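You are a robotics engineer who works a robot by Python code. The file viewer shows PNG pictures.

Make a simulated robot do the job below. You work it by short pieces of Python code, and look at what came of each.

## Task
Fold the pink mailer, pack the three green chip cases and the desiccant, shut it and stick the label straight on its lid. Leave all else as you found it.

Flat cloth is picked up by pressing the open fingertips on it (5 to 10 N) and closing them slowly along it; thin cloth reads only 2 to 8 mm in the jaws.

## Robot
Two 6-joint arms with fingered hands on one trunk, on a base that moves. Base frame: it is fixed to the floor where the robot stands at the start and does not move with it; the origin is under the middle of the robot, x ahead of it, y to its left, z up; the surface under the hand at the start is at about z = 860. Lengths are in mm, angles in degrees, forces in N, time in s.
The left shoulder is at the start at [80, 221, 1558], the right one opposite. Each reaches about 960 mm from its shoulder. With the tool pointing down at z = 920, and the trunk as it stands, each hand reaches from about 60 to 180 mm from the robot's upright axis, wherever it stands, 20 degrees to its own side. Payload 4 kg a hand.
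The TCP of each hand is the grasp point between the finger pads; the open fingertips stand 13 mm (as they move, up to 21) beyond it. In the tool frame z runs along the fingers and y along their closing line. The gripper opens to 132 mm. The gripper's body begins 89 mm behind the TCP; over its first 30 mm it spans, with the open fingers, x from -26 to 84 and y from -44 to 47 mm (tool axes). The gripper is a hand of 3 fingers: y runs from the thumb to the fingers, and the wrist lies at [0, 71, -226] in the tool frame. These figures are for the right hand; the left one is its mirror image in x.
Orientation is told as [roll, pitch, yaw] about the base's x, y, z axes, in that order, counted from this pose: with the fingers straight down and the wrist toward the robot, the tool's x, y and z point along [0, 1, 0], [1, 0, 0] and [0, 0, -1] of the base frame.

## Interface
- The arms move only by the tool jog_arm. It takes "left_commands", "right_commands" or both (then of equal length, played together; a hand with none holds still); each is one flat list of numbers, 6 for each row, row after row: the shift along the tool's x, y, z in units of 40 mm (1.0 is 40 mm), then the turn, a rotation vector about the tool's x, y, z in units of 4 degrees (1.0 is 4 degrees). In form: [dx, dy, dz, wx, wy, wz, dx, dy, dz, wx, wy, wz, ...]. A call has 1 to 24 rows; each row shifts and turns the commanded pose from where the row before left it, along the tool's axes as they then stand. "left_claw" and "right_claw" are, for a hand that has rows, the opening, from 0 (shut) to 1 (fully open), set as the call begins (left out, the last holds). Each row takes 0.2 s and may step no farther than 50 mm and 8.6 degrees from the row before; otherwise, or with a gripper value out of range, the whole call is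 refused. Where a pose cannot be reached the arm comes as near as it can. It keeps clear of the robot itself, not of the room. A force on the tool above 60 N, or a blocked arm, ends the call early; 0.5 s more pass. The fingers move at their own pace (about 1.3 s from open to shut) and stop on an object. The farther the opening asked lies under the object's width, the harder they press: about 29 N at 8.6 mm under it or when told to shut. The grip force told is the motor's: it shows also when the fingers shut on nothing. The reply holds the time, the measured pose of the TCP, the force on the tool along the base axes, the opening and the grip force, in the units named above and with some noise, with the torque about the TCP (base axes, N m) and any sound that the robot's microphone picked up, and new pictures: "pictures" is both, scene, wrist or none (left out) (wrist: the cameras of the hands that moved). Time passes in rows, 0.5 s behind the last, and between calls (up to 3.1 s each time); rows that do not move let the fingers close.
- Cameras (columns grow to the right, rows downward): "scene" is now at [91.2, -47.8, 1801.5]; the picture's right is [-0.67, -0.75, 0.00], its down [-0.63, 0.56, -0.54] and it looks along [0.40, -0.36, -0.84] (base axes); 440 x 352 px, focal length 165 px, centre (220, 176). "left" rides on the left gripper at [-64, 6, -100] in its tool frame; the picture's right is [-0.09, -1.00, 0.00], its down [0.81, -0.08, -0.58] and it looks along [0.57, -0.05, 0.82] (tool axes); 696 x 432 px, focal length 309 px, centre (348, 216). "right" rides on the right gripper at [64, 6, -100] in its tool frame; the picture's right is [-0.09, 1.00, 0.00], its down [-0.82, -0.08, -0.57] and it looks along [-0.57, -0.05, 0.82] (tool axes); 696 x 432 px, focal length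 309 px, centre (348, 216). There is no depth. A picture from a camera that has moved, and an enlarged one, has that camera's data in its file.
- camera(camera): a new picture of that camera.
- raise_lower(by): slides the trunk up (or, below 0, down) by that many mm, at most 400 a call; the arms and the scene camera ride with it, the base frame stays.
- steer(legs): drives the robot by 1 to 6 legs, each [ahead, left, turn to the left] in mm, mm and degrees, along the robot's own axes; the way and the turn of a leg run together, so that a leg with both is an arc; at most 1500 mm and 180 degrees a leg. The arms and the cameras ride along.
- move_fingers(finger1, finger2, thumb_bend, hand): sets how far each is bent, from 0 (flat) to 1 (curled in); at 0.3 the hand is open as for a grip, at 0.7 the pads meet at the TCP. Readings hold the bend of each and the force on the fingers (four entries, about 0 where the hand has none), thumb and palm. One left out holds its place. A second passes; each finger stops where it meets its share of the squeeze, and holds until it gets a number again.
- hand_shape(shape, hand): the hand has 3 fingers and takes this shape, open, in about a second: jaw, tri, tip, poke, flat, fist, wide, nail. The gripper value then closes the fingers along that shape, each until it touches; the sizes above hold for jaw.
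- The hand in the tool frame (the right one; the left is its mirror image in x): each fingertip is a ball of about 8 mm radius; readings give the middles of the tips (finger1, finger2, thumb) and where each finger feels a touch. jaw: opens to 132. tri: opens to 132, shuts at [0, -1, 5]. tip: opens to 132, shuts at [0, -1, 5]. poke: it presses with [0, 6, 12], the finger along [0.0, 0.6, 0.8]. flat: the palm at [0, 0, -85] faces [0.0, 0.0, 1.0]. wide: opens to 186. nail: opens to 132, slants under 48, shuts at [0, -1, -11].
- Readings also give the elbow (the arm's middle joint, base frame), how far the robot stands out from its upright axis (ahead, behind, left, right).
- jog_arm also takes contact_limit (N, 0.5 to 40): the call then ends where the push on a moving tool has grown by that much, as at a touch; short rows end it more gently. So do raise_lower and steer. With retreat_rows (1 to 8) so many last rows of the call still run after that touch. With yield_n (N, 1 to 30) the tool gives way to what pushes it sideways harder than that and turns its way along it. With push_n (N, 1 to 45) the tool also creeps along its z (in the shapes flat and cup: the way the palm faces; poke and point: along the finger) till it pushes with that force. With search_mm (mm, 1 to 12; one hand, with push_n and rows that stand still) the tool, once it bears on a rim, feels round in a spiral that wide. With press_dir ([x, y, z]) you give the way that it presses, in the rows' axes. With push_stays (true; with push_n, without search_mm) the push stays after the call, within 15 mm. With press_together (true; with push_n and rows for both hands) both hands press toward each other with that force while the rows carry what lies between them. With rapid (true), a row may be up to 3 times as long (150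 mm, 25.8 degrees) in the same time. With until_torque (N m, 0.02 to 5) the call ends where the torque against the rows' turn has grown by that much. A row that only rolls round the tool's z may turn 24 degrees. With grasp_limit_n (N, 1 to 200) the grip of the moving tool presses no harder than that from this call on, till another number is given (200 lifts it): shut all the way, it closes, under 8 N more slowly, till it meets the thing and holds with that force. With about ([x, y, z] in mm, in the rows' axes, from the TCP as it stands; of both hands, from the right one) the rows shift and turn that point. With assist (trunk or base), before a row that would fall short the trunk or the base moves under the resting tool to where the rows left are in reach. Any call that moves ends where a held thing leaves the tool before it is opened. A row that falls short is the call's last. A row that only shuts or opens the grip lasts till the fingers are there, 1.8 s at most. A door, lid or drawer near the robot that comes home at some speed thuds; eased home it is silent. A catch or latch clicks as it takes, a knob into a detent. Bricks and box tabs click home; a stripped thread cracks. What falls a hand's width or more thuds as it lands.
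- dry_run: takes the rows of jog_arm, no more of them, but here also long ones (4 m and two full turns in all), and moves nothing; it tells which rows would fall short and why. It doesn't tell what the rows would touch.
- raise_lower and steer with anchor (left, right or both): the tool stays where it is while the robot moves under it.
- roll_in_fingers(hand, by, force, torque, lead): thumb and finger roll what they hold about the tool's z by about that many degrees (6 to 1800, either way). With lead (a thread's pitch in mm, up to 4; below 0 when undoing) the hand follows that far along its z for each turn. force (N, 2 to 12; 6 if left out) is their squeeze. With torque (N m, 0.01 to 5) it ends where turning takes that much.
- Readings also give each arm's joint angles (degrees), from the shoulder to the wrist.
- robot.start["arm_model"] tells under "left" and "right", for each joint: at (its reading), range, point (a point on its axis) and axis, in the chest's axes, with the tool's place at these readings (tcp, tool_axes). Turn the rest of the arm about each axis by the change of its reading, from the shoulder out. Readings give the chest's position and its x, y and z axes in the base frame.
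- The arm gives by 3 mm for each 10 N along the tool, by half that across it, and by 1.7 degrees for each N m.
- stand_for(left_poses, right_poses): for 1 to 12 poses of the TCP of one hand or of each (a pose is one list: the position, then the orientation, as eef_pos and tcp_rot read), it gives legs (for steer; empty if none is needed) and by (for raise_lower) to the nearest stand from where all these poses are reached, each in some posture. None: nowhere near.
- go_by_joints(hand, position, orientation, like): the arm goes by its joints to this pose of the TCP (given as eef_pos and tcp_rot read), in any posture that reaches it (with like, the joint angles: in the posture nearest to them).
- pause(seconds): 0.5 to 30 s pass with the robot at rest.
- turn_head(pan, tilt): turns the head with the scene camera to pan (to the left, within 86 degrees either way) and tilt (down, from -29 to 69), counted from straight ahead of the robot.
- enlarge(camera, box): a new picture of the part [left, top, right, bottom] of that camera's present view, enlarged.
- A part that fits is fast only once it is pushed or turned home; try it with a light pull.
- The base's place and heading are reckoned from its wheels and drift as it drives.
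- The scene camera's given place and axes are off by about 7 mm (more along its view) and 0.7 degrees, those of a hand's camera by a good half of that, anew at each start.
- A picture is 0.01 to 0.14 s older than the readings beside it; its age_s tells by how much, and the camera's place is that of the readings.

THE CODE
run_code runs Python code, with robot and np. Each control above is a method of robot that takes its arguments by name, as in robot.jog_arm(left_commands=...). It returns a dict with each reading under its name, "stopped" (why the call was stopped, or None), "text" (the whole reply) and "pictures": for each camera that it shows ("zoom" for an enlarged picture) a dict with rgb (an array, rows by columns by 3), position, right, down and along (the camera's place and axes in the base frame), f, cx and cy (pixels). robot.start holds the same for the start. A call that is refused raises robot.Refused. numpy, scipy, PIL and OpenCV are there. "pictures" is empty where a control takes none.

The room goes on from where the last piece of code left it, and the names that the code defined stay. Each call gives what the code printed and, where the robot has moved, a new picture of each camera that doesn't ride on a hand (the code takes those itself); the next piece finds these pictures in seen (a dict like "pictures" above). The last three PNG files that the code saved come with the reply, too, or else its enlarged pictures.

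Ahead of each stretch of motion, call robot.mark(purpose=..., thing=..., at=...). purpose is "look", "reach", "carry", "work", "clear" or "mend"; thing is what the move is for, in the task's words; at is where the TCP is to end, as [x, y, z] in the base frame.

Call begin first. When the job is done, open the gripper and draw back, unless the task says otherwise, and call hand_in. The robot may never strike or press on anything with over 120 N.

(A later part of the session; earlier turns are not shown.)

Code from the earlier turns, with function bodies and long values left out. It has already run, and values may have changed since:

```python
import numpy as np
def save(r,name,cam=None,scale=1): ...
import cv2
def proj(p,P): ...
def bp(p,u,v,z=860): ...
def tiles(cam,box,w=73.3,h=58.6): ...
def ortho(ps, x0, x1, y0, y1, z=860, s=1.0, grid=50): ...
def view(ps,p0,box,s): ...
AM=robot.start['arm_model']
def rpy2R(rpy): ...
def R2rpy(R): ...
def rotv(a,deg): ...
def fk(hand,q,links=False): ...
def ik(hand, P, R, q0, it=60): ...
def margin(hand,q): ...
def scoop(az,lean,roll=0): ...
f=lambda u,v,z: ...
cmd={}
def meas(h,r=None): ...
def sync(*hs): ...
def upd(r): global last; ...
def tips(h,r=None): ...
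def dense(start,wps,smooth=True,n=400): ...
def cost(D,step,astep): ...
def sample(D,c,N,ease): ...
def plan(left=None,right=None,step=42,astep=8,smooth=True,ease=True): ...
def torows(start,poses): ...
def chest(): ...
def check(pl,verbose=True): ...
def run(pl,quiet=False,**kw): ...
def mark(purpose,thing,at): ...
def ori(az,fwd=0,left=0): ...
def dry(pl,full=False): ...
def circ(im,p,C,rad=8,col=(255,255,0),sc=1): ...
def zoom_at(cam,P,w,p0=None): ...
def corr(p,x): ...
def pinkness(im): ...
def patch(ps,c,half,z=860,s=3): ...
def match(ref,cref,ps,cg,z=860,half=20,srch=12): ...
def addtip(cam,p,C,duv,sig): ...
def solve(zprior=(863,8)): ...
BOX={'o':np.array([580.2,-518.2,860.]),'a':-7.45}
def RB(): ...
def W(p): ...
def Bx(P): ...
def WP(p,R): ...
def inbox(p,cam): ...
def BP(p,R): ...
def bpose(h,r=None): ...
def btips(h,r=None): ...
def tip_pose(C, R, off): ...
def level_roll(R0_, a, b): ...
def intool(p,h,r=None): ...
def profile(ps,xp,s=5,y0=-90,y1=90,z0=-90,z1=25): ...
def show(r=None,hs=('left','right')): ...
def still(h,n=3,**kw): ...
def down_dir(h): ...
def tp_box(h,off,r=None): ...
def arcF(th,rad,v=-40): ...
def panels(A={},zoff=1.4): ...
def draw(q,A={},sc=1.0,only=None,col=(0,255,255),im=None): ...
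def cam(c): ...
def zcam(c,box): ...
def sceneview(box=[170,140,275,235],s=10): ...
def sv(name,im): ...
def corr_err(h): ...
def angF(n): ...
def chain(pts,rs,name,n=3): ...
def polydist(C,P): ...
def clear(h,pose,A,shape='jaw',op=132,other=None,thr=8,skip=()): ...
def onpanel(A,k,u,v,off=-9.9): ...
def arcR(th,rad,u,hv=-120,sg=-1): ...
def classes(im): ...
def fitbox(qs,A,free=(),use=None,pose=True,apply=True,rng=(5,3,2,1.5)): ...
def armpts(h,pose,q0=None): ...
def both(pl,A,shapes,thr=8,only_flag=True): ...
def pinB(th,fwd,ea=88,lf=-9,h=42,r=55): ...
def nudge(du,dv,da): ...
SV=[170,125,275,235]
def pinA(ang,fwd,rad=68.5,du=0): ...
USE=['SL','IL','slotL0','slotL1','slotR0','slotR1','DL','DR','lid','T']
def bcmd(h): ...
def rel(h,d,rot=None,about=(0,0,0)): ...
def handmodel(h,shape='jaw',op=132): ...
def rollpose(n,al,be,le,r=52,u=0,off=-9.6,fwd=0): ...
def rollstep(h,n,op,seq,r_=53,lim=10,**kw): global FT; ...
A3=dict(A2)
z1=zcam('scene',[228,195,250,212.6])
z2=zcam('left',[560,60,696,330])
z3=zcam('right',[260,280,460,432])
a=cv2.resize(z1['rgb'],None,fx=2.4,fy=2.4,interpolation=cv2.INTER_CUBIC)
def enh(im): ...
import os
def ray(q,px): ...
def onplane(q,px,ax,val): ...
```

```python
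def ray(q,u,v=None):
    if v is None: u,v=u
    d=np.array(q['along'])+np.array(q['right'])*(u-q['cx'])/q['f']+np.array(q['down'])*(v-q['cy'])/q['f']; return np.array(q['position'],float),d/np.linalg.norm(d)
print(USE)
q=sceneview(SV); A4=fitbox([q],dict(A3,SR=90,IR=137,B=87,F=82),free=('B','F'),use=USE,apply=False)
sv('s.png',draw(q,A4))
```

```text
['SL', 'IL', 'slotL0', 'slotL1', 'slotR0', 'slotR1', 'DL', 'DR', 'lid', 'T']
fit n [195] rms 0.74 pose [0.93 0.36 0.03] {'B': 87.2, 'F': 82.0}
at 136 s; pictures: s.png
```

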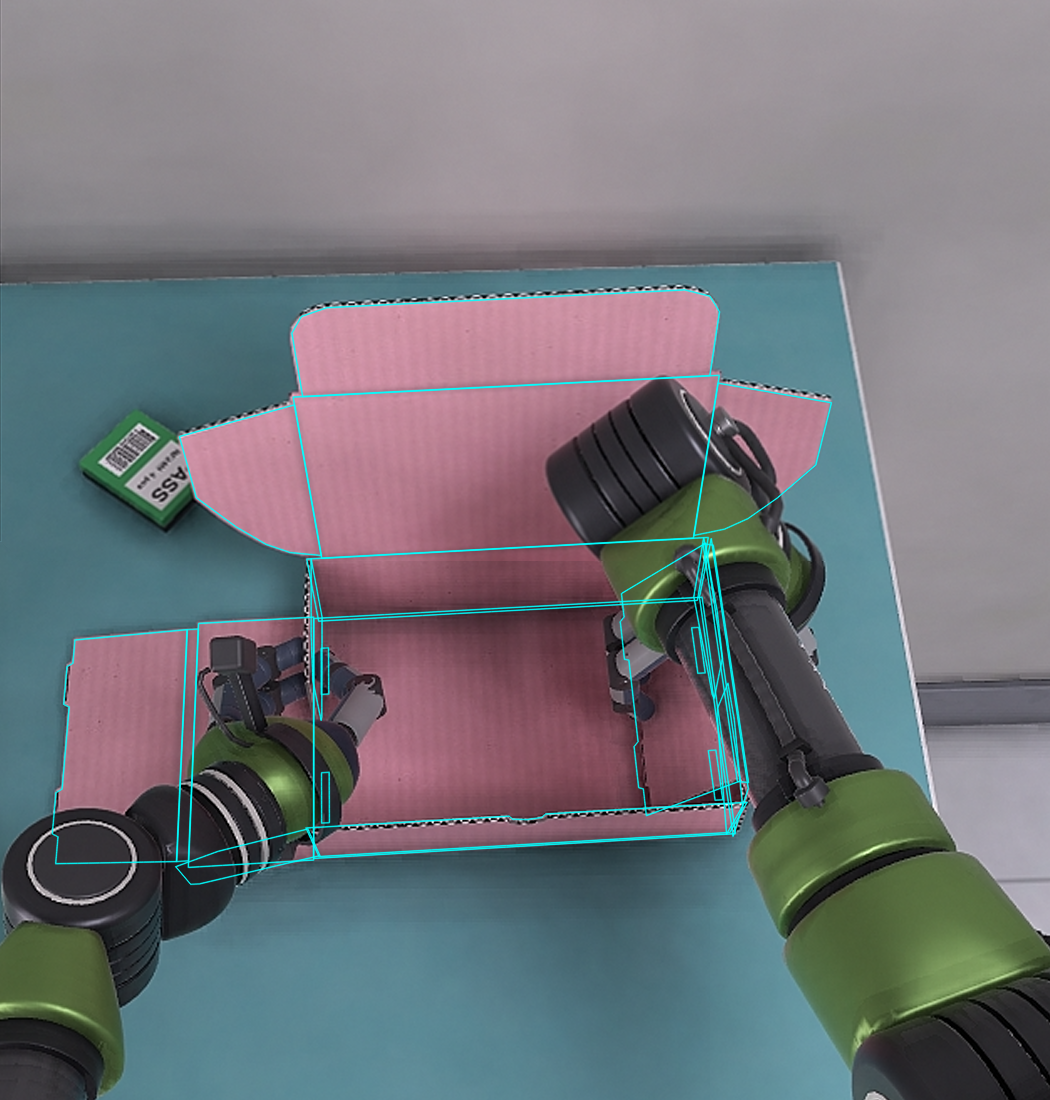

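```python
_hm0=handmodel
def handmodel(h,shape='jaw',op=132):
    if shape!='wide': return _hm0(h,shape,op)
    t=(op-132)/54
    mix=lambda c,o:(c[0]*(1-t)+o[0]*t,c[1]*(1-t)+o[1]*t)
    th=[(-27,-92),mix((-60,-46),(-68,-53)),mix((-68,-17),(-88,-31)),mix((-75,4),(-103,-13))]
    fi=[(25,-95),mix((58,-49),(66,-56)),mix((67,-19),(86,-32)),mix((74,5),(102,-13))]
    S=chain([(0,y,z) for y,z in th],[12,11,9.5,8.5],'th')
    for x,nm in ((12,'f1'),(-12,'f2')): S+=chain([(x,y,z) for y,z in fi],[10,10,8.5,7.3],nm)
    n0,C0,r0=_hm0('right','jaw',132)
    S+=[(n,c,r_) for n,c,r_ in zip(n0,C0,r0) if not n.startswith(('th','f1','f2'))]
    C=np.array([s[1] for s in S],float)
    if h=='left': C[:,0]*=-1
    return [s[0] for s in S],C,np.array([s[2] for s in S],float)
sync('left')
A5=dict(F=82,B=83,FR=90,BR=90,SR=90,IR=137,BL=72,FL=-10)
TJ=np.array([0,-75,4.])
R1=ori(90,20,0)
sweep=[tip_pose(onpanel(dict(A5,FL=a),'FL',-131,178),R1,TJ) for a in (-28,0,30,60,90,118,141)]
P0,R0=bcmd('left')
w1=[(P0+[-12,8,32],ori(90,45,-5)), tip_pose([-60,120,98],ori(90,28,0),TJ), tip_pose([-116,170,84],R1,TJ)]+sweep
Rw=ori(0,0,-70); TW=np.array([0,0,-13.])
pre=tip_pose([0,170,68],Rw,TW); fin=tip_pose([0,115,48],Rw,TW)
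w2=[(sweep[-1][0]+[8,22,42],ori(85,15,-8)),([ -10,190,105],ori(45,5,-40)),pre]
w2=[(np.array(p,float),R_) for p,R_ in w2]
pl1=plan(left=[WP(*w) for w in w1],step=28); check(pl1); dry(pl1)
both(pl1,A5,{'left':('jaw',132),'right':('jaw',46)},thr=3)
c0=cmd['left']; cmd['left']=pl1['left'][-1]; pl2=plan(left=[WP(*w) for w in w2]); cmd['left']=c0
pl12={'left':list(pl1['left'])+list(pl2['left'])}; res=check(pl12)
print('second'); both(pl2,dict(A5,FL=80),{'left':('jaw',132),'right':('jaw',46)},thr=5)
for p in (pre,fin):
    print(clear('left',p,dict(A5,FL=78),'wide',186,thr=6))
    Ca,ra,qq=armpts('left',p,res['left'][1]); print(W(Ca).round(),qq.round())
```

```text
left 17 margins [55, 53, 47, 43, 40, 38, 35, 30, 30, 33, 31, 32, 34, 36, 40, 42, 43] end q [  0.24  -9.22   0.    97.24  41.41 -71.2   78.21]
every row is in reach
10 {'left': ['FL-th -8']} L-R thtip f1 239
left 33 margins [55, 53, 47, 43, 40, 38, 35, 30, 30, 33, 31, 32, 34, 36, 40, 42, 43, 36, 25, 19, 13, 8, 2, -2, -6, -8, -9, -8, -6, -99, -99, -99, -99] end q [  17.37   27.93    0.     31.79   37.4  -124.55  -43.51]
second
[]
[[ 666. -149. 1001.]
 [ 606. -160. 1040.]
 [ 547. -171. 1080.]
 [ 488. -182. 1119.]
 [ 429. -193. 1159.]
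 [ 355. -207. 1246.]
 [ 286. -220. 1351.]
 [ 217. -232. 1455.]
 [ 149. -245. 1559.]] [  17.   28.    0.   32.   37. -125.  -44.]
['F-th -2', 'B-f1 -5', 'lid-f1 5', 'FL-th -2', 'BL-f1 -4', 'DL-f1 5']
[[ 662. -204.  981.]
 [ 602. -209. 1023.]
 [ 542. -214. 1066.]
 [ 482. -219. 1108.]
 [ 422. -223. 1151.]
 [ 349. -229. 1241.]
 [ 282. -234. 1347.]
 [ 215. -240. 1453.]
 [ 149. -245. 1559.]] [  11.   26.    0.   32.   42. -120.  -40.]
at 136 s; pictures: scene
```

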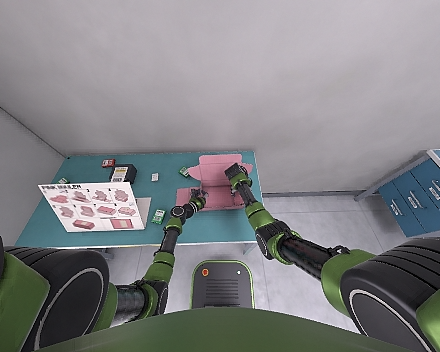

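```python
print(AM['left']['range'])
Rw=ori(180,0,-52)
pre=tip_pose([0,160,90],Rw,TW); fin=tip_pose([0,114,52],Rw,TW)
w1=[(P0+[-12,8,34],ori(90,45,-5)), tip_pose([-55,120,102],ori(90,28,0),TJ), tip_pose([-112,165,92],R1,TJ),tip_pose([-124,174,66],R1,TJ)]+sweep
w2=[(sweep[-1][0]+[8,12,45],ori(100,15,-5)),(np.array([-5,160,108.]),ori(140,5,-30)),pre]
pl1=plan(left=[WP(*w) for w in w1],step=24); check(pl1)
both(pl1,A5,{'left':('jaw',132),'right':('jaw',46)},thr=3)
c0=cmd['left']; cmd['left']=pl1['left'][-1]; pl2=plan(left=[WP(*w) for w in w2]); cmd['left']=c0
pl12={'left':list(pl1['left'])+list(pl2['left'])}; res=check(pl12); dry(pl12)
print('second'); both(pl2,dict(A5,FL=80),{'left':('jaw',132),'right':('jaw',46)},thr=8)
for p in (pre,fin):
    print(clear('left',p,dict(A5,FL=78),'wide',186,thr=8))
    Ca,ra,qq=armpts('left',p,res['left'][1]); print(W(Ca).round()[[0,4,5]],qq.round())
for i,(p,R_) in enumerate(pl1['left']): print(i,(Bx(p)+RB().T@R_@TJ).round())
```

```text
[[-107.0, 107.0], [-66.0, 124.0], [0.0, 0.0], [2.0, 147.0], [-164.0, 164.0], [-115.0, 115.0], [-172.0, 172.0]]
left 20 margins [55, 54, 49, 45, 42, 39, 37, 34, 30, 28, 30, 32, 31, 32, 33, 35, 37, 40, 42, 43] end q [  0.24  -9.22   0.    97.24  41.41 -71.2   78.21]
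12 {'left': ['FL-th -10']} L-R thtip f1 239
left 36 margins [55, 54, 49, 45, 42, 39, 37, 34, 30, 28, 30, 32, 31, 32, 33, 35, 37, 40, 42, 43, 41, 37, 38, 40, 41, 43, 45, 48, 49, 43, 37, 31, 25, 19, 14, 12] end q [ 16.17   1.76   0.    76.68  63.42 -54.55 159.37]
every row is in reach
second
13 {'left': ['DL-thtip 7']} L-R thtip f2 195
14 {'left': ['DL-thtip 7']} L-R f2tip f1 196
['DL-th 7']
[[ 521. -184. 1081.]
 [ 297. -221. 1127.]
 [ 198. -237. 1186.]] [ 16.   2.   0.  77.  63. -55. 159.]
['F-f2 -7', 'B-th -4', 'FL-f2 -8', 'BL-th -3', 'DL-th 5']
[[ 519. -230. 1043.]
 [ 299. -239. 1116.]
 [ 207. -243. 1187.]] [  9.   3.   0.  68.  68. -46. 155.]
0 [22. 48. 64.]
1 [14. 54. 82.]
2 [-0. 67. 92.]
3 [-16.  82.  98.]
4 [-32.  98. 101.]
5 [-49. 114. 102.]
6 [-67. 130. 102.]
7 [-85. 144.  99.]
8 [-103.  158.   95.]
9 [-118.  170.   84.]
10 [-124.  173.   63.]
11 [-117.  170.   48.]
12 [-96. 178.  51.]
13 [-73. 176.  54.]
14 [-52. 168.  57.]
15 [-37. 150.  59.]
16 [-29. 129.  60.]
17 [-31. 106.  60.]
18 [-37.  88.  59.]
19 [-43.  81.  58.]
at 136 s; pictures: scene
```

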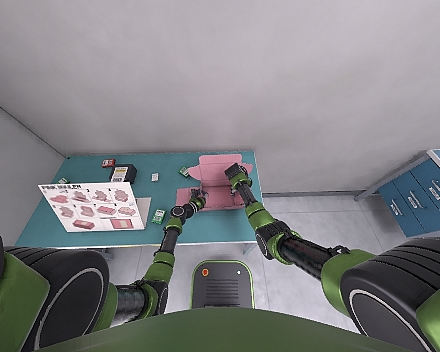

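```python
Rw=ori(180,0,-58)
pre=tip_pose([0,163,80],Rw,TW); fin=tip_pose([0,114,52],Rw,TW)
w2=[(sweep[-1][0]+[8,12,45],ori(100,15,-5)),(np.array([-8,165,106.]),ori(140,5,-32)),pre]
mark('work','pink mailer',W(sweep[-1][0]))
r=run(pl1,left_claw=1.0); show(r,['right'])
ql=cam('left'); sv('l0.png',ql['rgb'])
if not r['stopped']:
    pl2=plan(left=[WP(*w) for w in w2]); mark('reach','pink mailer',W(pre[0]))
    r=run(pl2)
    if not r['stopped']:
        r=upd(robot.hand_shape(shape='wide',hand='left')); show(r); print(r['left_fingertips'],r['left_bend'])
q=sceneview(SV); ql=cam('left')
A5=dict(A5,FL=78); A5=fitbox([q],A5,free=('B',),use=USE,apply=False)
sv('s.png',draw(q,A5)); sv('l.png',draw(ql,A5,2,only=['F','B','FL','BL','IR']))
```

```text
t 141.7 ["left joints allow a turn about the tool's z of: [270.0, -60.0]"]
left box [-45.72 156.18  61.5 ] err [-1.44  0.03 -0.71] aerr 0.3 F [-0.22  0.39  0.  ] w 131.0 ff [0.1, 0.1, 0.0, 0.0, 0.7, 0.0] touch [None, None, [5.3, -84.0, 1.0]]
   tips [[-33.3, 230.0, 60.4], [-55.2, 229.6, 52.1], [-44.1, 80.2, 58.3]]
t 141.7 ["left joints allow a turn about the tool's z of: [270.0, -60.0]"]
right box [   2.77 -103.2    38.9 ] err [1.78 0.7  4.6 ] aerr 0.5 F [-1.2   3.54 10.  ] w 44.6 ff [5.8, 6.1, 0.0, 0.0, 3.5, 0.0] touch [[11.5, 21.8, 10.4], [-12.2, 22.2, 9.4], [0.2, -24.5, 4.6]]
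   tips [[-9.9, -76.2, 35.0], [14.5, -75.1, 35.9], [3.1, -134.7, 31.8]]
t 145.4 ["left joints allow a turn about the tool's z of: [80.0, -10.0]"]
left box [ -1.46 152.97  70.6 ] err [-1.46  0.99 -2.51] aerr 0.3 F [-0.37 -0.52 -1.  ] w 131.8 ff [0.0, 0.0, 0.1, 0.0, 0.0, 0.0] touch None
   tips [[-75.2, 154.7, 57.8], [-75.0, 142.1, 77.6], [74.5, 148.8, 68.0]]
t 146.3 []
left box [ -1.28 153.18  70.5 ] err [-1.28  1.2  -2.61] aerr 0.3 F [-0.29 -0.22  1.  ] w 185.3 ff [0.0, 0.0, 0.0, 0.0, 0.0, 0.1] touch None
   tips [[-103.6, 169.1, 66.2], [-103.0, 157.3, 86.0], [100.3, 165.0, 78.6]]
right box [   2.77 -103.2    38.8 ] err [1.78 0.7  4.5 ] aerr 0.3 F [-1.28  3.23 10.6 ] w 44.6 ff [5.5, 5.8, 0.0, 0.1, 3.5, 0.0] touch [[11.2, 20.8, 9.9], [-12.3, 21.7, 9.6], [-0.9, -23.9, 4.5]]
   tips [[-9.9, -76.2, 34.8], [14.5, -75.1, 35.7], [3.1, -134.8, 31.8]]
[[-11.6, 102.3, -11.6], [11.4, 101.6, -12.0], [0.2, -101.6, -14.0]] [0.03, 0.03, 0.19]
fit n [161] rms 0.72 pose [-2.25 -2.43  1.99] {'B': 80.6}
at 146 s; pictures: scene, l0.png, s.png, l.png
```

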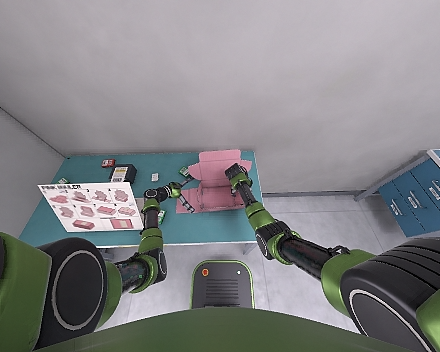

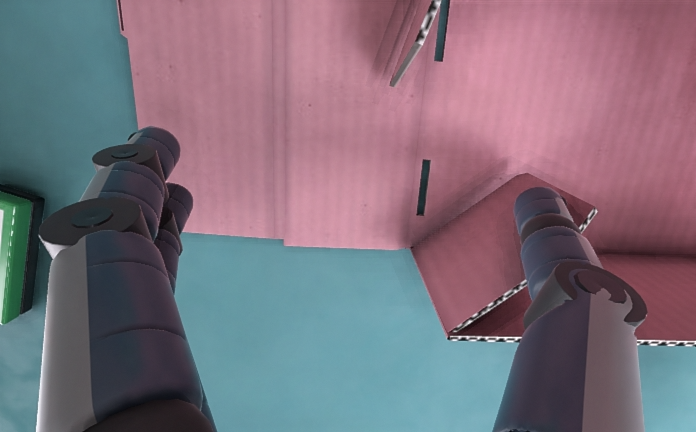

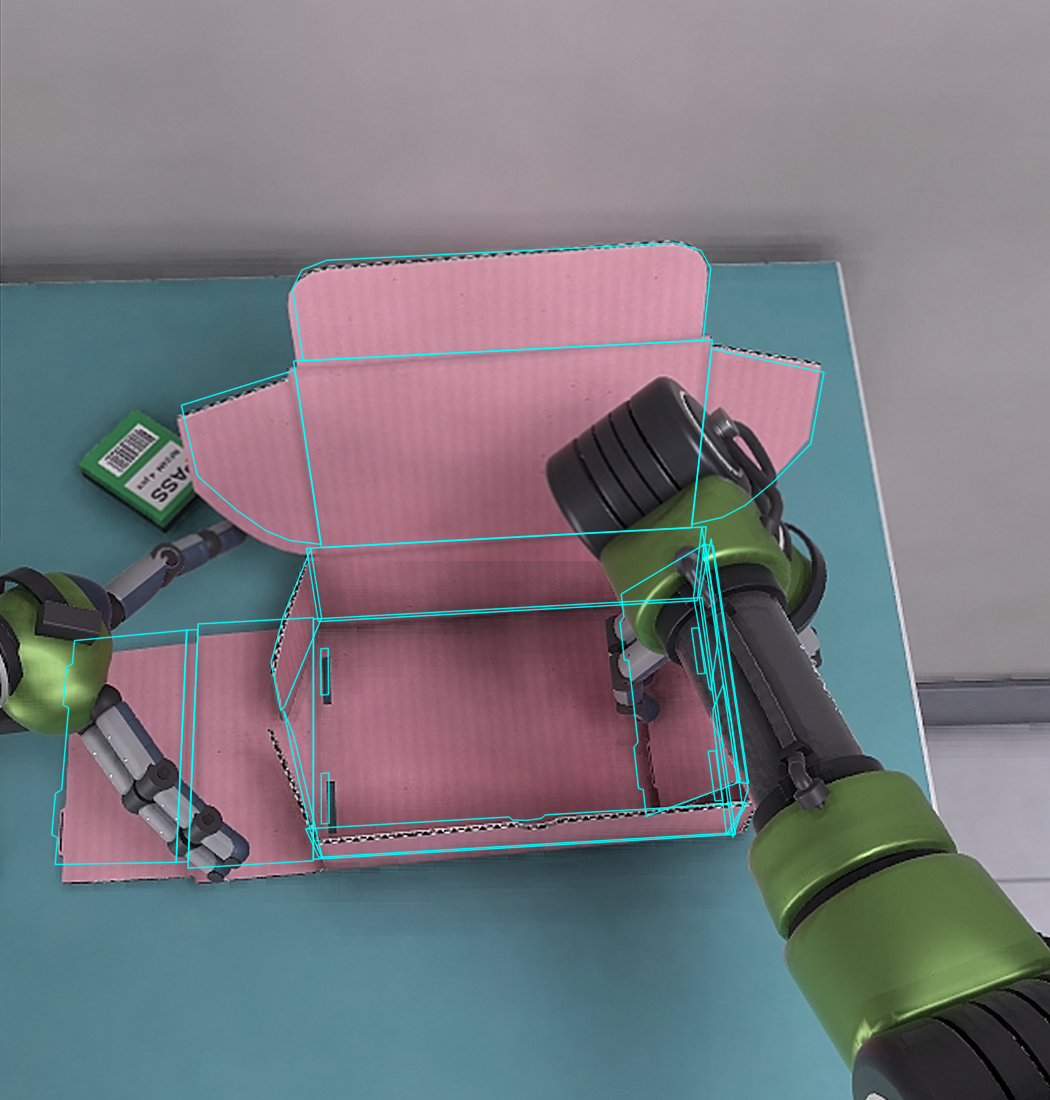

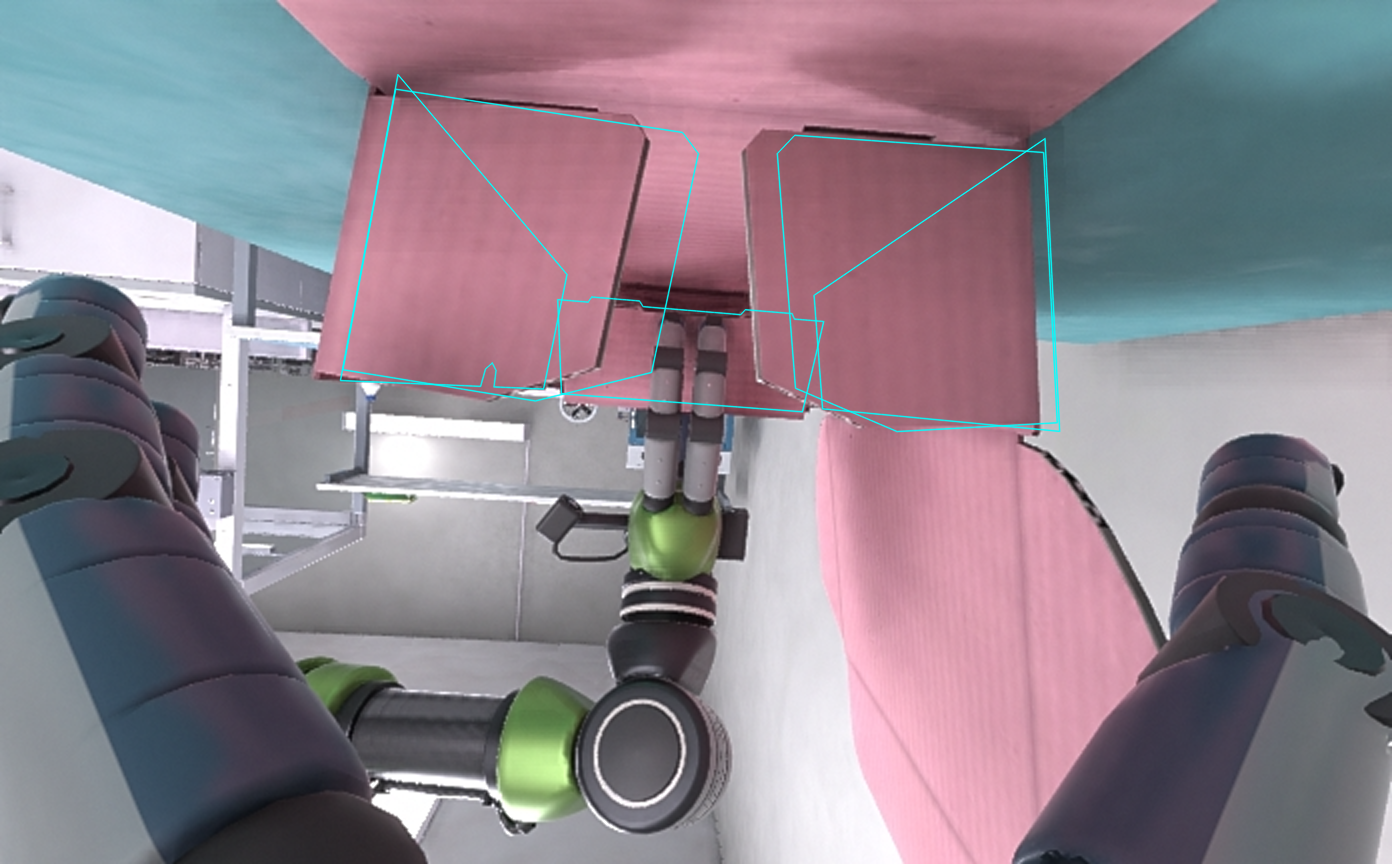

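```python
A5=dict(A5,FL=70,BL=72)
A5=fitbox([q,ql],A5,free=('B','F','FL','BL'),use=USE+['FL','BL','F','B'],rng=(6,4,3,2,1.5))
sv('s.png',draw(q,A5)); sv('l.png',draw(ql,A5,2,only=['F','B','FL','BL','IR']))
print(BOX, bpose('left')[0], btips('right'))
for v0 in (112,115,118,121):
  for u0 in (-2,0,2):
    p=tip_pose([u0,v0,50],Rw,TW); print(v0,u0,clear('left',p,A5,'wide',185,thr=7))
```

```text
fit n [250, 63] rms 0.77 pose [-1.64 -2.4   2.12] {'B': 80.9, 'F': 77.7, 'FL': 96.4, 'BL': 71.2}
{'o': array([ 572.08, -517.32,  860.  ]), 'a': np.float64(-1.1064897651369896)} [  6.12 155.46  70.5 ] [[ -11.02  -73.43   34.83]
 [  13.39  -73.21   35.72]
 [  -0.19 -132.45   31.83]]
112 -2 ['F-f2 -9', 'B-th -8', 'FL-f2 -8', 'BL-th -8']
112 0 ['F-f2 -7', 'B-th -6', 'FL-f2 -7', 'BL-th -6']
112 2 ['F-f2 -8', 'B-th -5', 'FL-f2 -7', 'BL-th -4']
115 -2 ['F-f2 -9', 'B-th -6', 'FL-f2 -9', 'BL-th -5']
115 0 ['F-f2 -7', 'B-th -5', 'FL-f2 -9', 'BL-th -4']
115 2 ['F-f2 -8', 'B-th -3', 'FL-f2 -9', 'BL-th -3']
118 -2 ['F-f2 -8', 'B-th -3', 'FL-f2 -7', 'BL-th -2']
118 0 ['F-f2 -7', 'B-th -2', 'FL-f2 -7', 'BL-th -2']
118 2 ['F-f2 -8', 'B-th -1', 'FL-f2 -7', 'BL-th -1']
121 -2 ['F-f2 -5', 'B-th -1', 'FL-f2 -4', 'BL-th -1']
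121 0 ['F-f2 -6', 'B-th 0', 'FL-f2 -6', 'BL-th 1']
121 2 ['F-f2 -8', 'B-th 1', 'FL-f2 -8', 'BL-th 2']
at 146 s; pictures: s.png, l.png
```

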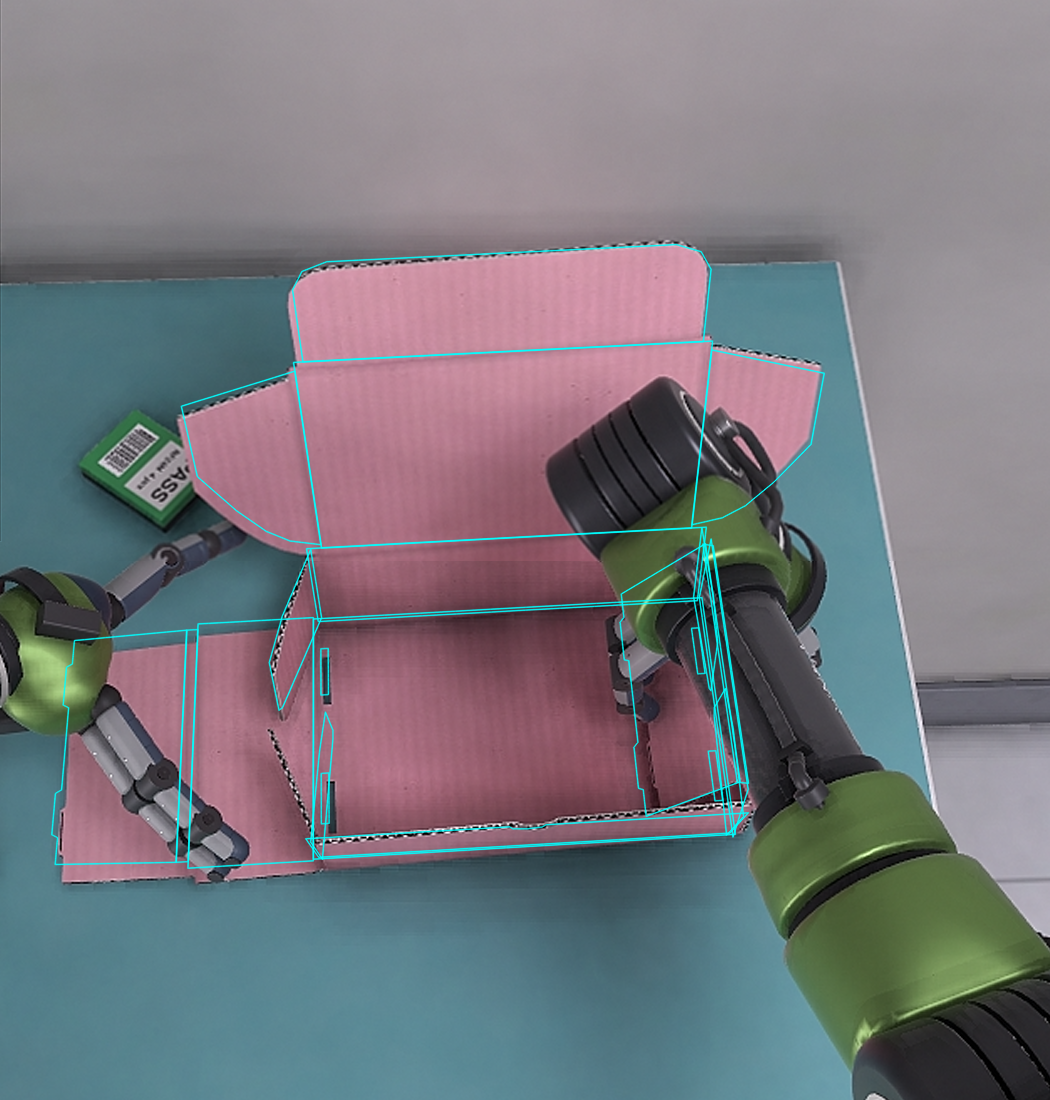

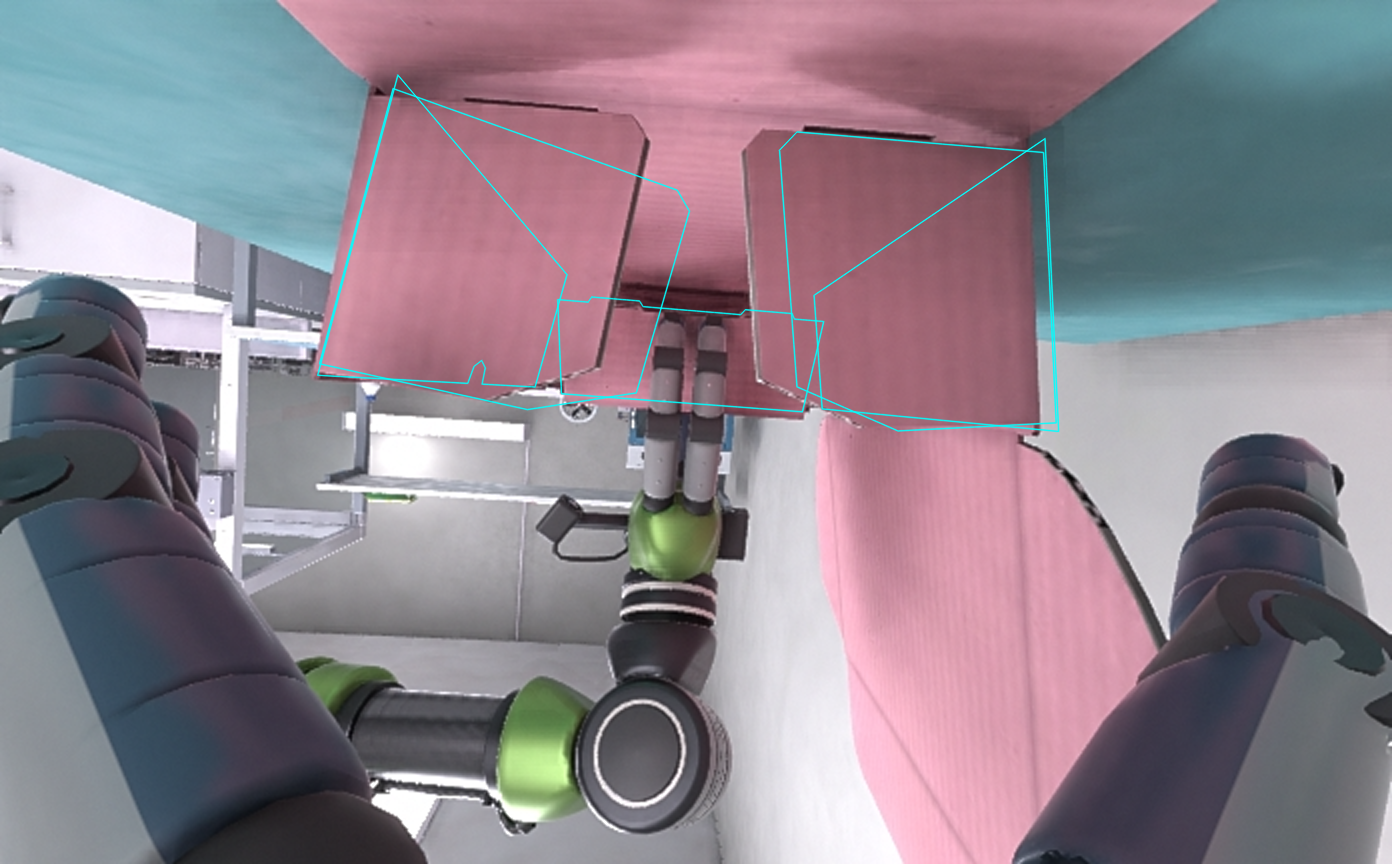

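```python
q=sceneview(SV); ql=cam('left')
A5=dict(A5,FL=68,F=82)
A5=fitbox([q,ql],A5,free=('B','F','FL','BL'),use=USE+['FL','BL','F','B'],rng=(3,2,1.5))
q=sceneview(SV); ql=cam('left')
sv('s.png',draw(q,A5)); sv('l.png',draw(ql,A5,2,only=['F','B','FL','BL','IR']))
print(BOX, bpose('left')[0], btips('right'))
for v0 in (118,121,124,127):
  for u0 in (-3,-1,1):
    p=tip_pose([u0,v0,50],Rw,TW); print(v0,u0,clear('left',p,A5,'wide',185,thr=7))
```

```text
fit n [245, 63] rms 0.72 pose [-0.03  0.01 -0.01] {'B': 80.8, 'F': 77.8, 'FL': 105.2, 'BL': 71.1}
{'o': array([ 572.05, -517.3 ,  860.  ]), 'a': np.float64(-1.11772927667961)} [  6.12 155.45  70.5 ] [[ -10.98  -73.45   34.83]
 [  13.43  -73.23   35.72]
 [  -0.14 -132.46   31.83]]
118 -3 ['F-f2 -8', 'B-th -4', 'FL-f2 -7', 'BL-th -3']
118 -1 ['F-f2 -7', 'B-th -3', 'FL-f2 -7', 'BL-th -2']
118 1 ['F-f2 -7', 'B-th -2', 'FL-f2 -6', 'BL-th -1']
121 -3 ['F-f2 -5', 'B-th -2', 'FL-f2 -4', 'BL-th -1']
121 -1 ['F-f2 -5', 'B-th -0', 'FL-f2 -5', 'BL-th 0']
121 1 ['F-f2 -7', 'B-th 1', 'FL-f2 -7', 'BL-th 2']
124 -3 ['F-f2 -3', 'B-th 0', 'FL-f2 -2', 'BL-th 1']
124 -1 ['F-f2 -5', 'B-th 1', 'FL-f2 -4', 'BL-th 2']
124 1 ['F-f2 -6', 'B-th 3', 'FL-f2 -6', 'BL-th 4']
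127 -3 ['F-f2 -1', 'B-th 2', 'FL-f2 -1', 'BL-th 3']
127 -1 ['F-f2 -3', 'B-th 4', 'FL-f2 -2', 'BL-th 4']
127 1 ['F-f2 -4', 'B-th 5', 'FL-f2 -3', 'BL-th 6']
at 146 s; pictures: s.png, l.png
```

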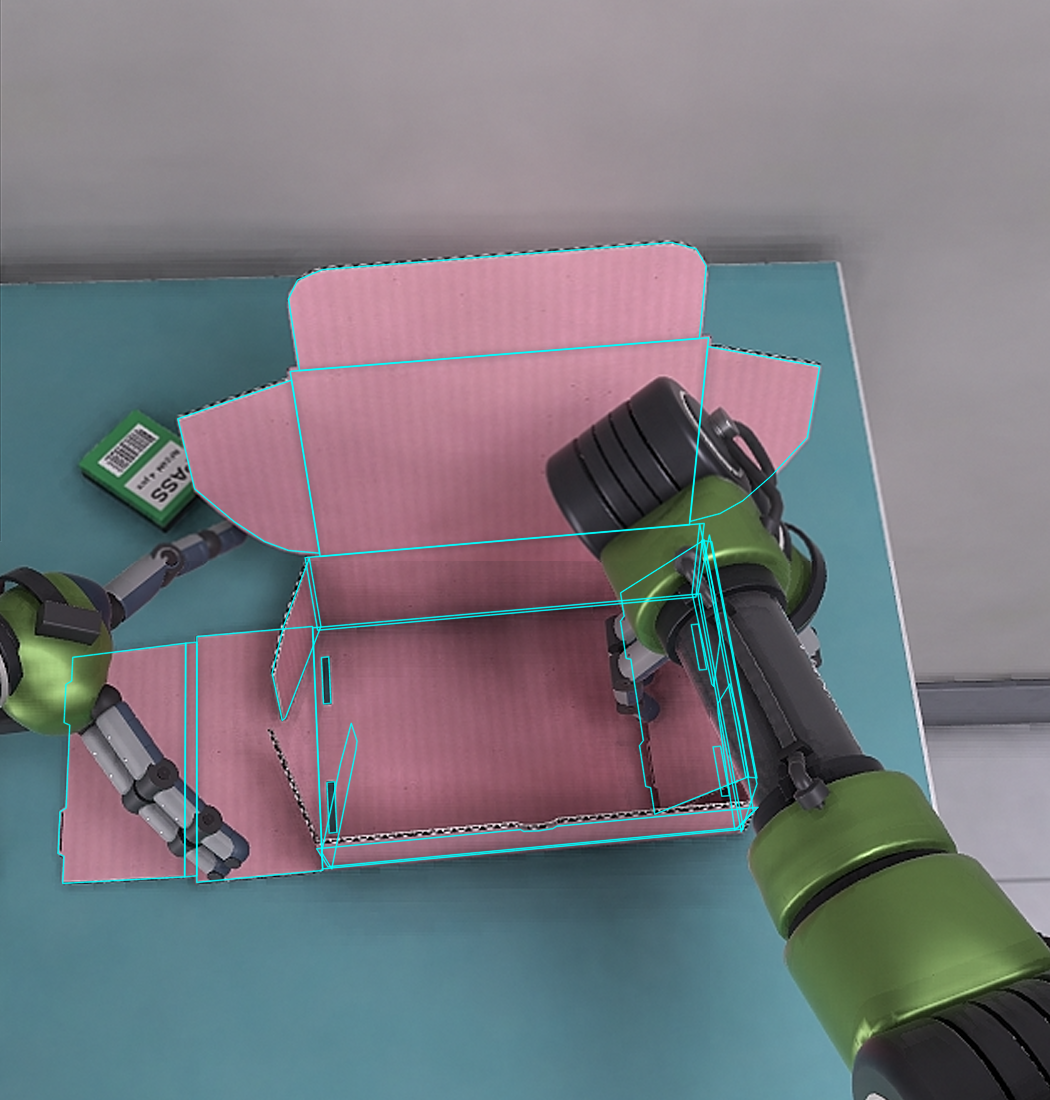

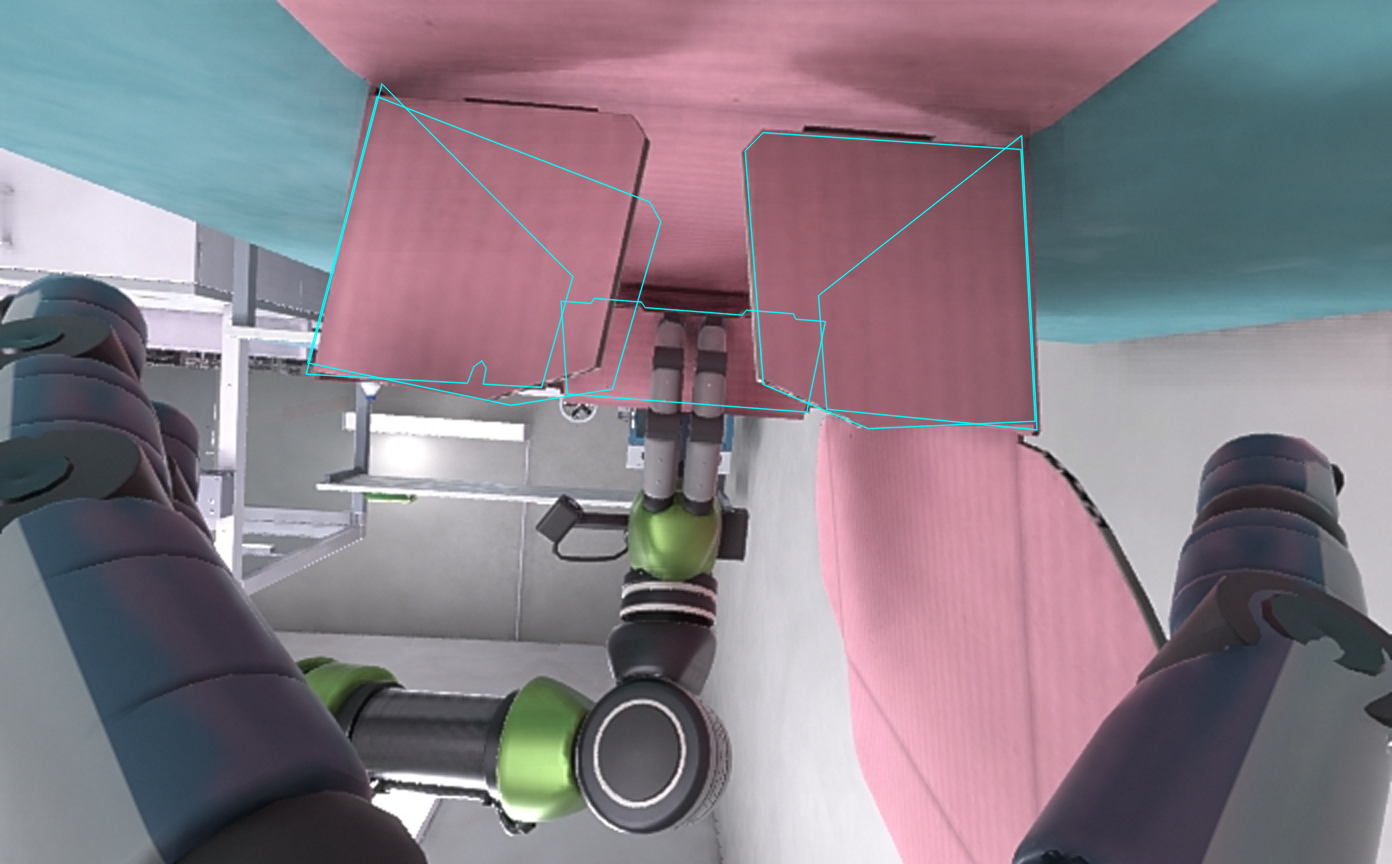

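```python
A5.update(F=81,FL=68)
Rw2=rotv([0,0,1],-1.7)@Rw
fin=tip_pose([-1,121.5,51],Rw2,TW); print(clear('left',fin,A5,'wide',185,thr=7))
mark('reach','pink mailer',W(fin[0]))
r=run(plan(left=[WP(*fin)],step=16)); 
if not r['stopped']:
    mark('work','pink mailer',W(fin[0]))
    pl=plan(left=[WP(*fin)],right=[WP(*rel('right',[0,0,3]))],step=3,ease=False)
    for h in pl: pl[h]=list(pl[h])+[pl[h][-1]]*3
    r=run(pl,left_claw=0.72,grasp_limit_n=11)
q=sceneview(SV); ql=cam('left')
A6=fitbox([q],dict(A5,B=88,F=88),free=('B',),use=USE,apply=False,rng=(8,5,3,2))
sv('s.png',draw(q,A6)); sv('l.png',draw(ql,A6,2,only=['F','B','FL','BL','IR']))
```

```text
['F-f2 -2', 'B-th -2', 'FL-f2 -1', 'BL-th -1']
t 147.7 ["left joints allow a turn about the tool's z of: [70.0, -10.0]"]
left box [ -2.52 111.17  42.3 ] err [-1.19  0.69 -1.81] aerr 0.1 F [-0.71  0.29  0.2 ] w 185.3 ff [0.1, 0.1, 0.1, 0.0, 0.0, 0.0] touch None
   tips [[-103.7, 131.0, 39.2], [-104.0, 118.3, 58.1], [100.9, 119.6, 49.6]]
t 148.9 ["left joints allow a turn about the tool's z of: [70.0, -10.0]", "right joints allow a turn about the tool's z of: [250.0, -90.0]"]
left box [ -1.24 112.3   42.4 ] err [ 0.08  1.82 -1.71] aerr 0.3 F [-0.07  2.8   0.46] w 172.4 ff [1.3, 2.0, 0.1, 0.0, 3.8, 0.0] touch [[-9.0, 83.0, -1.8], [13.8, 87.2, -14.5], [3.0, -88.8, -12.7]]
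   tips [[-89.6, 124.2, 33.5], [-97.2, 116.5, 56.8], [96.9, 119.0, 49.2]]
right box [   0.92 -101.1    39.2 ] err [2.01 0.44 1.9 ] aerr 0.1 F [-0.18  1.74  5.52] w 44.6 ff [3.8, 4.1, 0.0, 0.0, 4.2, 0.0] touch [[11.8, 19.9, 10.4], [-12.3, 20.3, 10.7], [0.2, -26.2, 3.5]]
   tips [[-10.7, -75.0, 35.6], [13.1, -75.0, 35.7], [0.5, -133.4, 32.1]]
fit n [140] rms 0.79 pose [-0.04 -0.96 -0.26] {'B': 82.0}
at 149 s; pictures: scene, s.png, l.png
```

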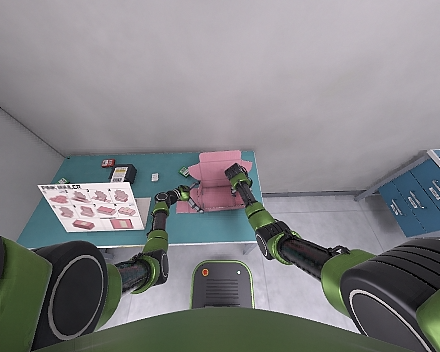

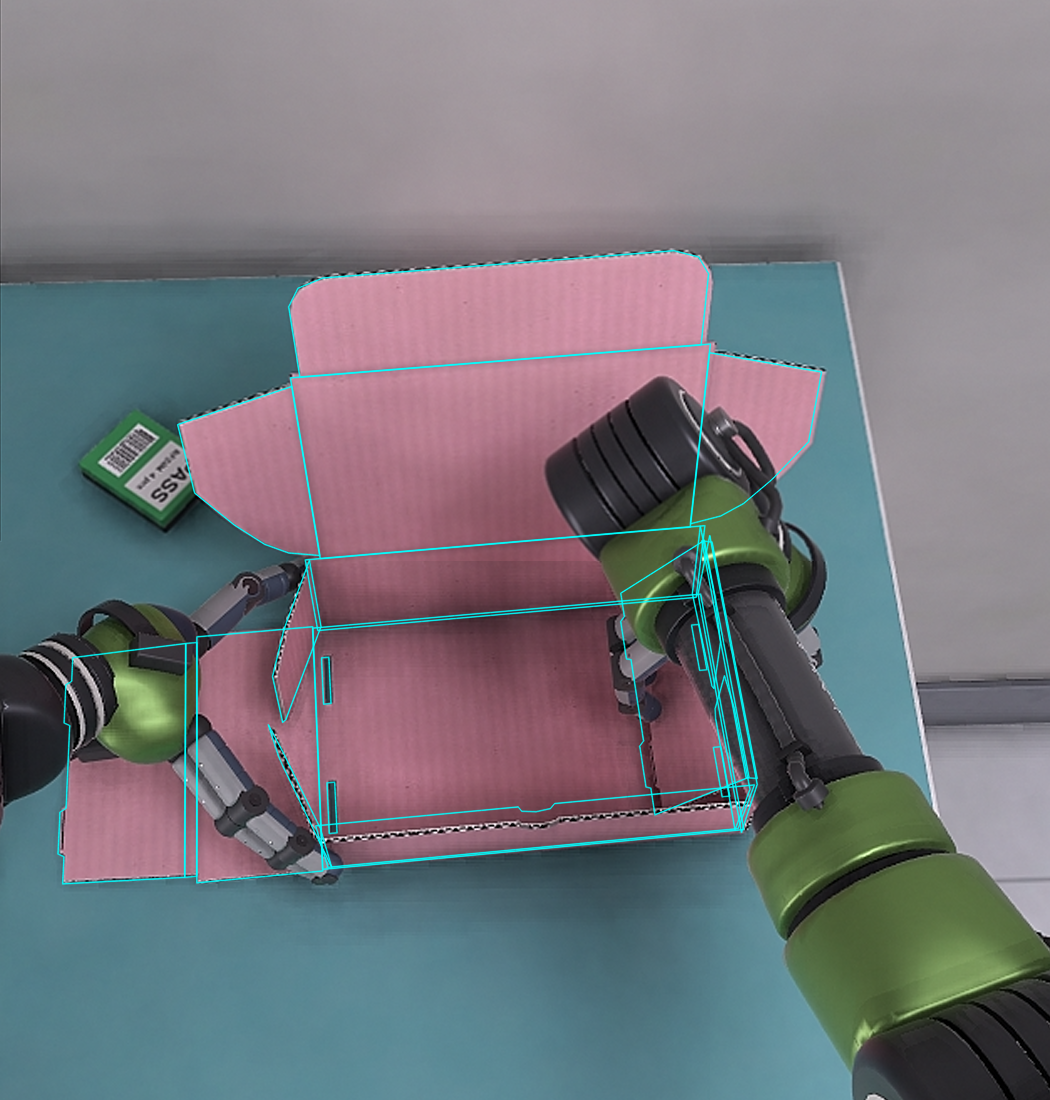

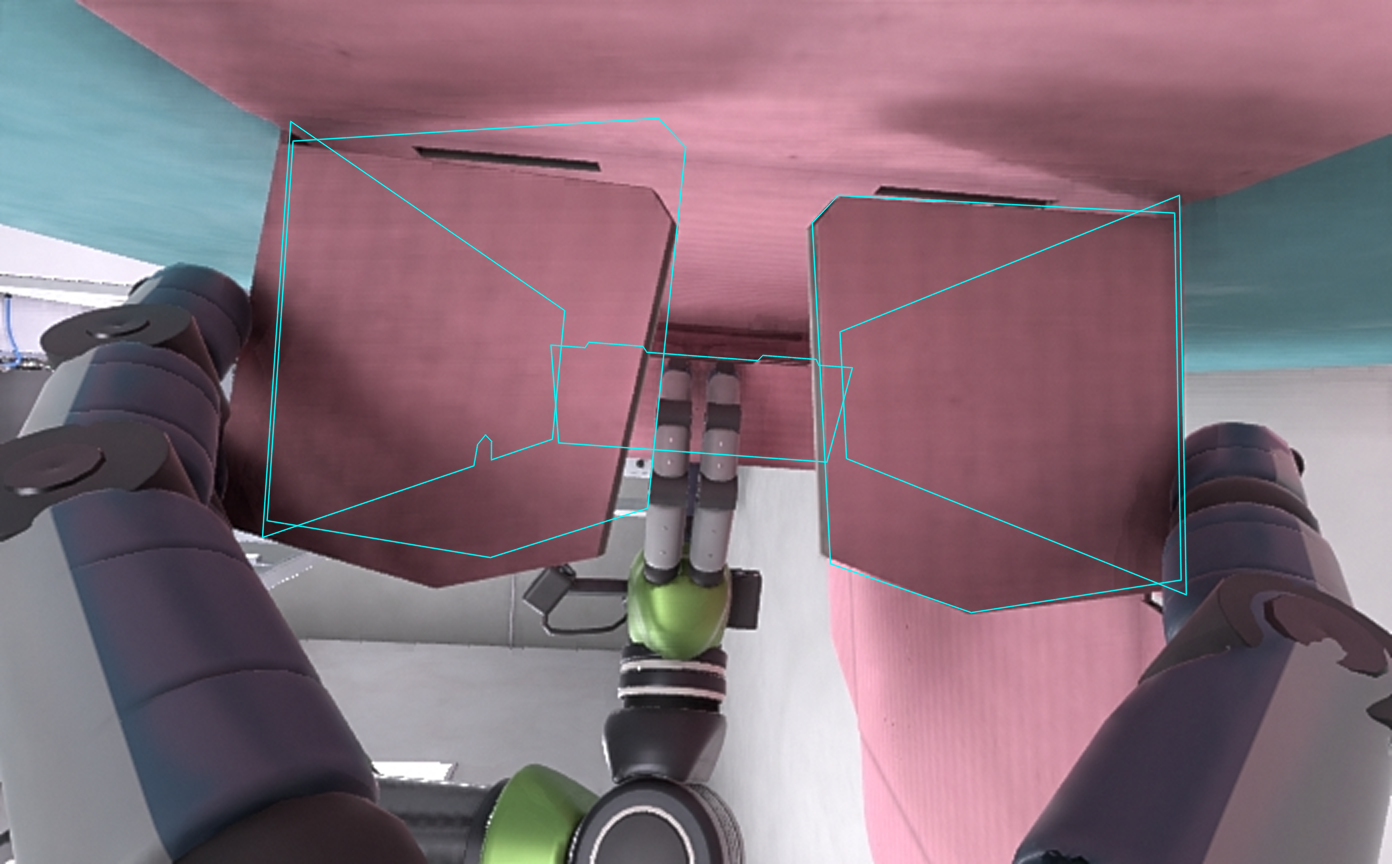

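```python
r=still('left',4,left_claw=0.5,grasp_limit_n=26); show(r); print(r['left_bend'],r['left_finger_force'])
q=sceneview(SV); ql=cam('left')
A6=fitbox([q],dict(A5,B=86,F=88),free=('B',),use=USE,apply=False,rng=(8,5,3,2))
sv('s.png',draw(q,A6))
```

```text
t 149.9 ["left joints allow a turn about the tool's z of: [70.0, -10.0]"]
left box [ -1.55 112.39  42.5 ] err [-0.22  1.91 -1.61] aerr 0.4 F [0.12 2.94 0.54] w 171.9 ff [1.3, 2.3, 0.0, 0.0, 3.8, 0.0] touch [[-9.6, 81.8, -1.7], [13.9, 86.8, -15.0], [3.2, -88.9, -13.5]]
   tips [[-89.4, 123.8, 34.7], [-97.5, 116.5, 56.9], [96.6, 119.2, 49.3]]
right box [   0.92 -101.2    39.2 ] err [2.01 0.34 1.9 ] aerr 0.1 F [-0.03  1.56  5.4 ] w 44.6 ff [3.8, 4.1, 0.0, 0.1, 4.2, 0.1] touch [[11.1, 20.1, 9.4], [-11.5, 21.0, 10.1], [-1.0, -25.8, 4.3]]
   tips [[-10.7, -75.1, 35.6], [13.1, -75.1, 35.7], [0.5, -133.5, 32.1]]
[0.17, 0.09, 0.3] 4.7
fit n [143] rms 0.79 pose [-0.15 -0.85 -0.27] {'B': 82.6}
at 150 s; pictures: scene, s.png
```

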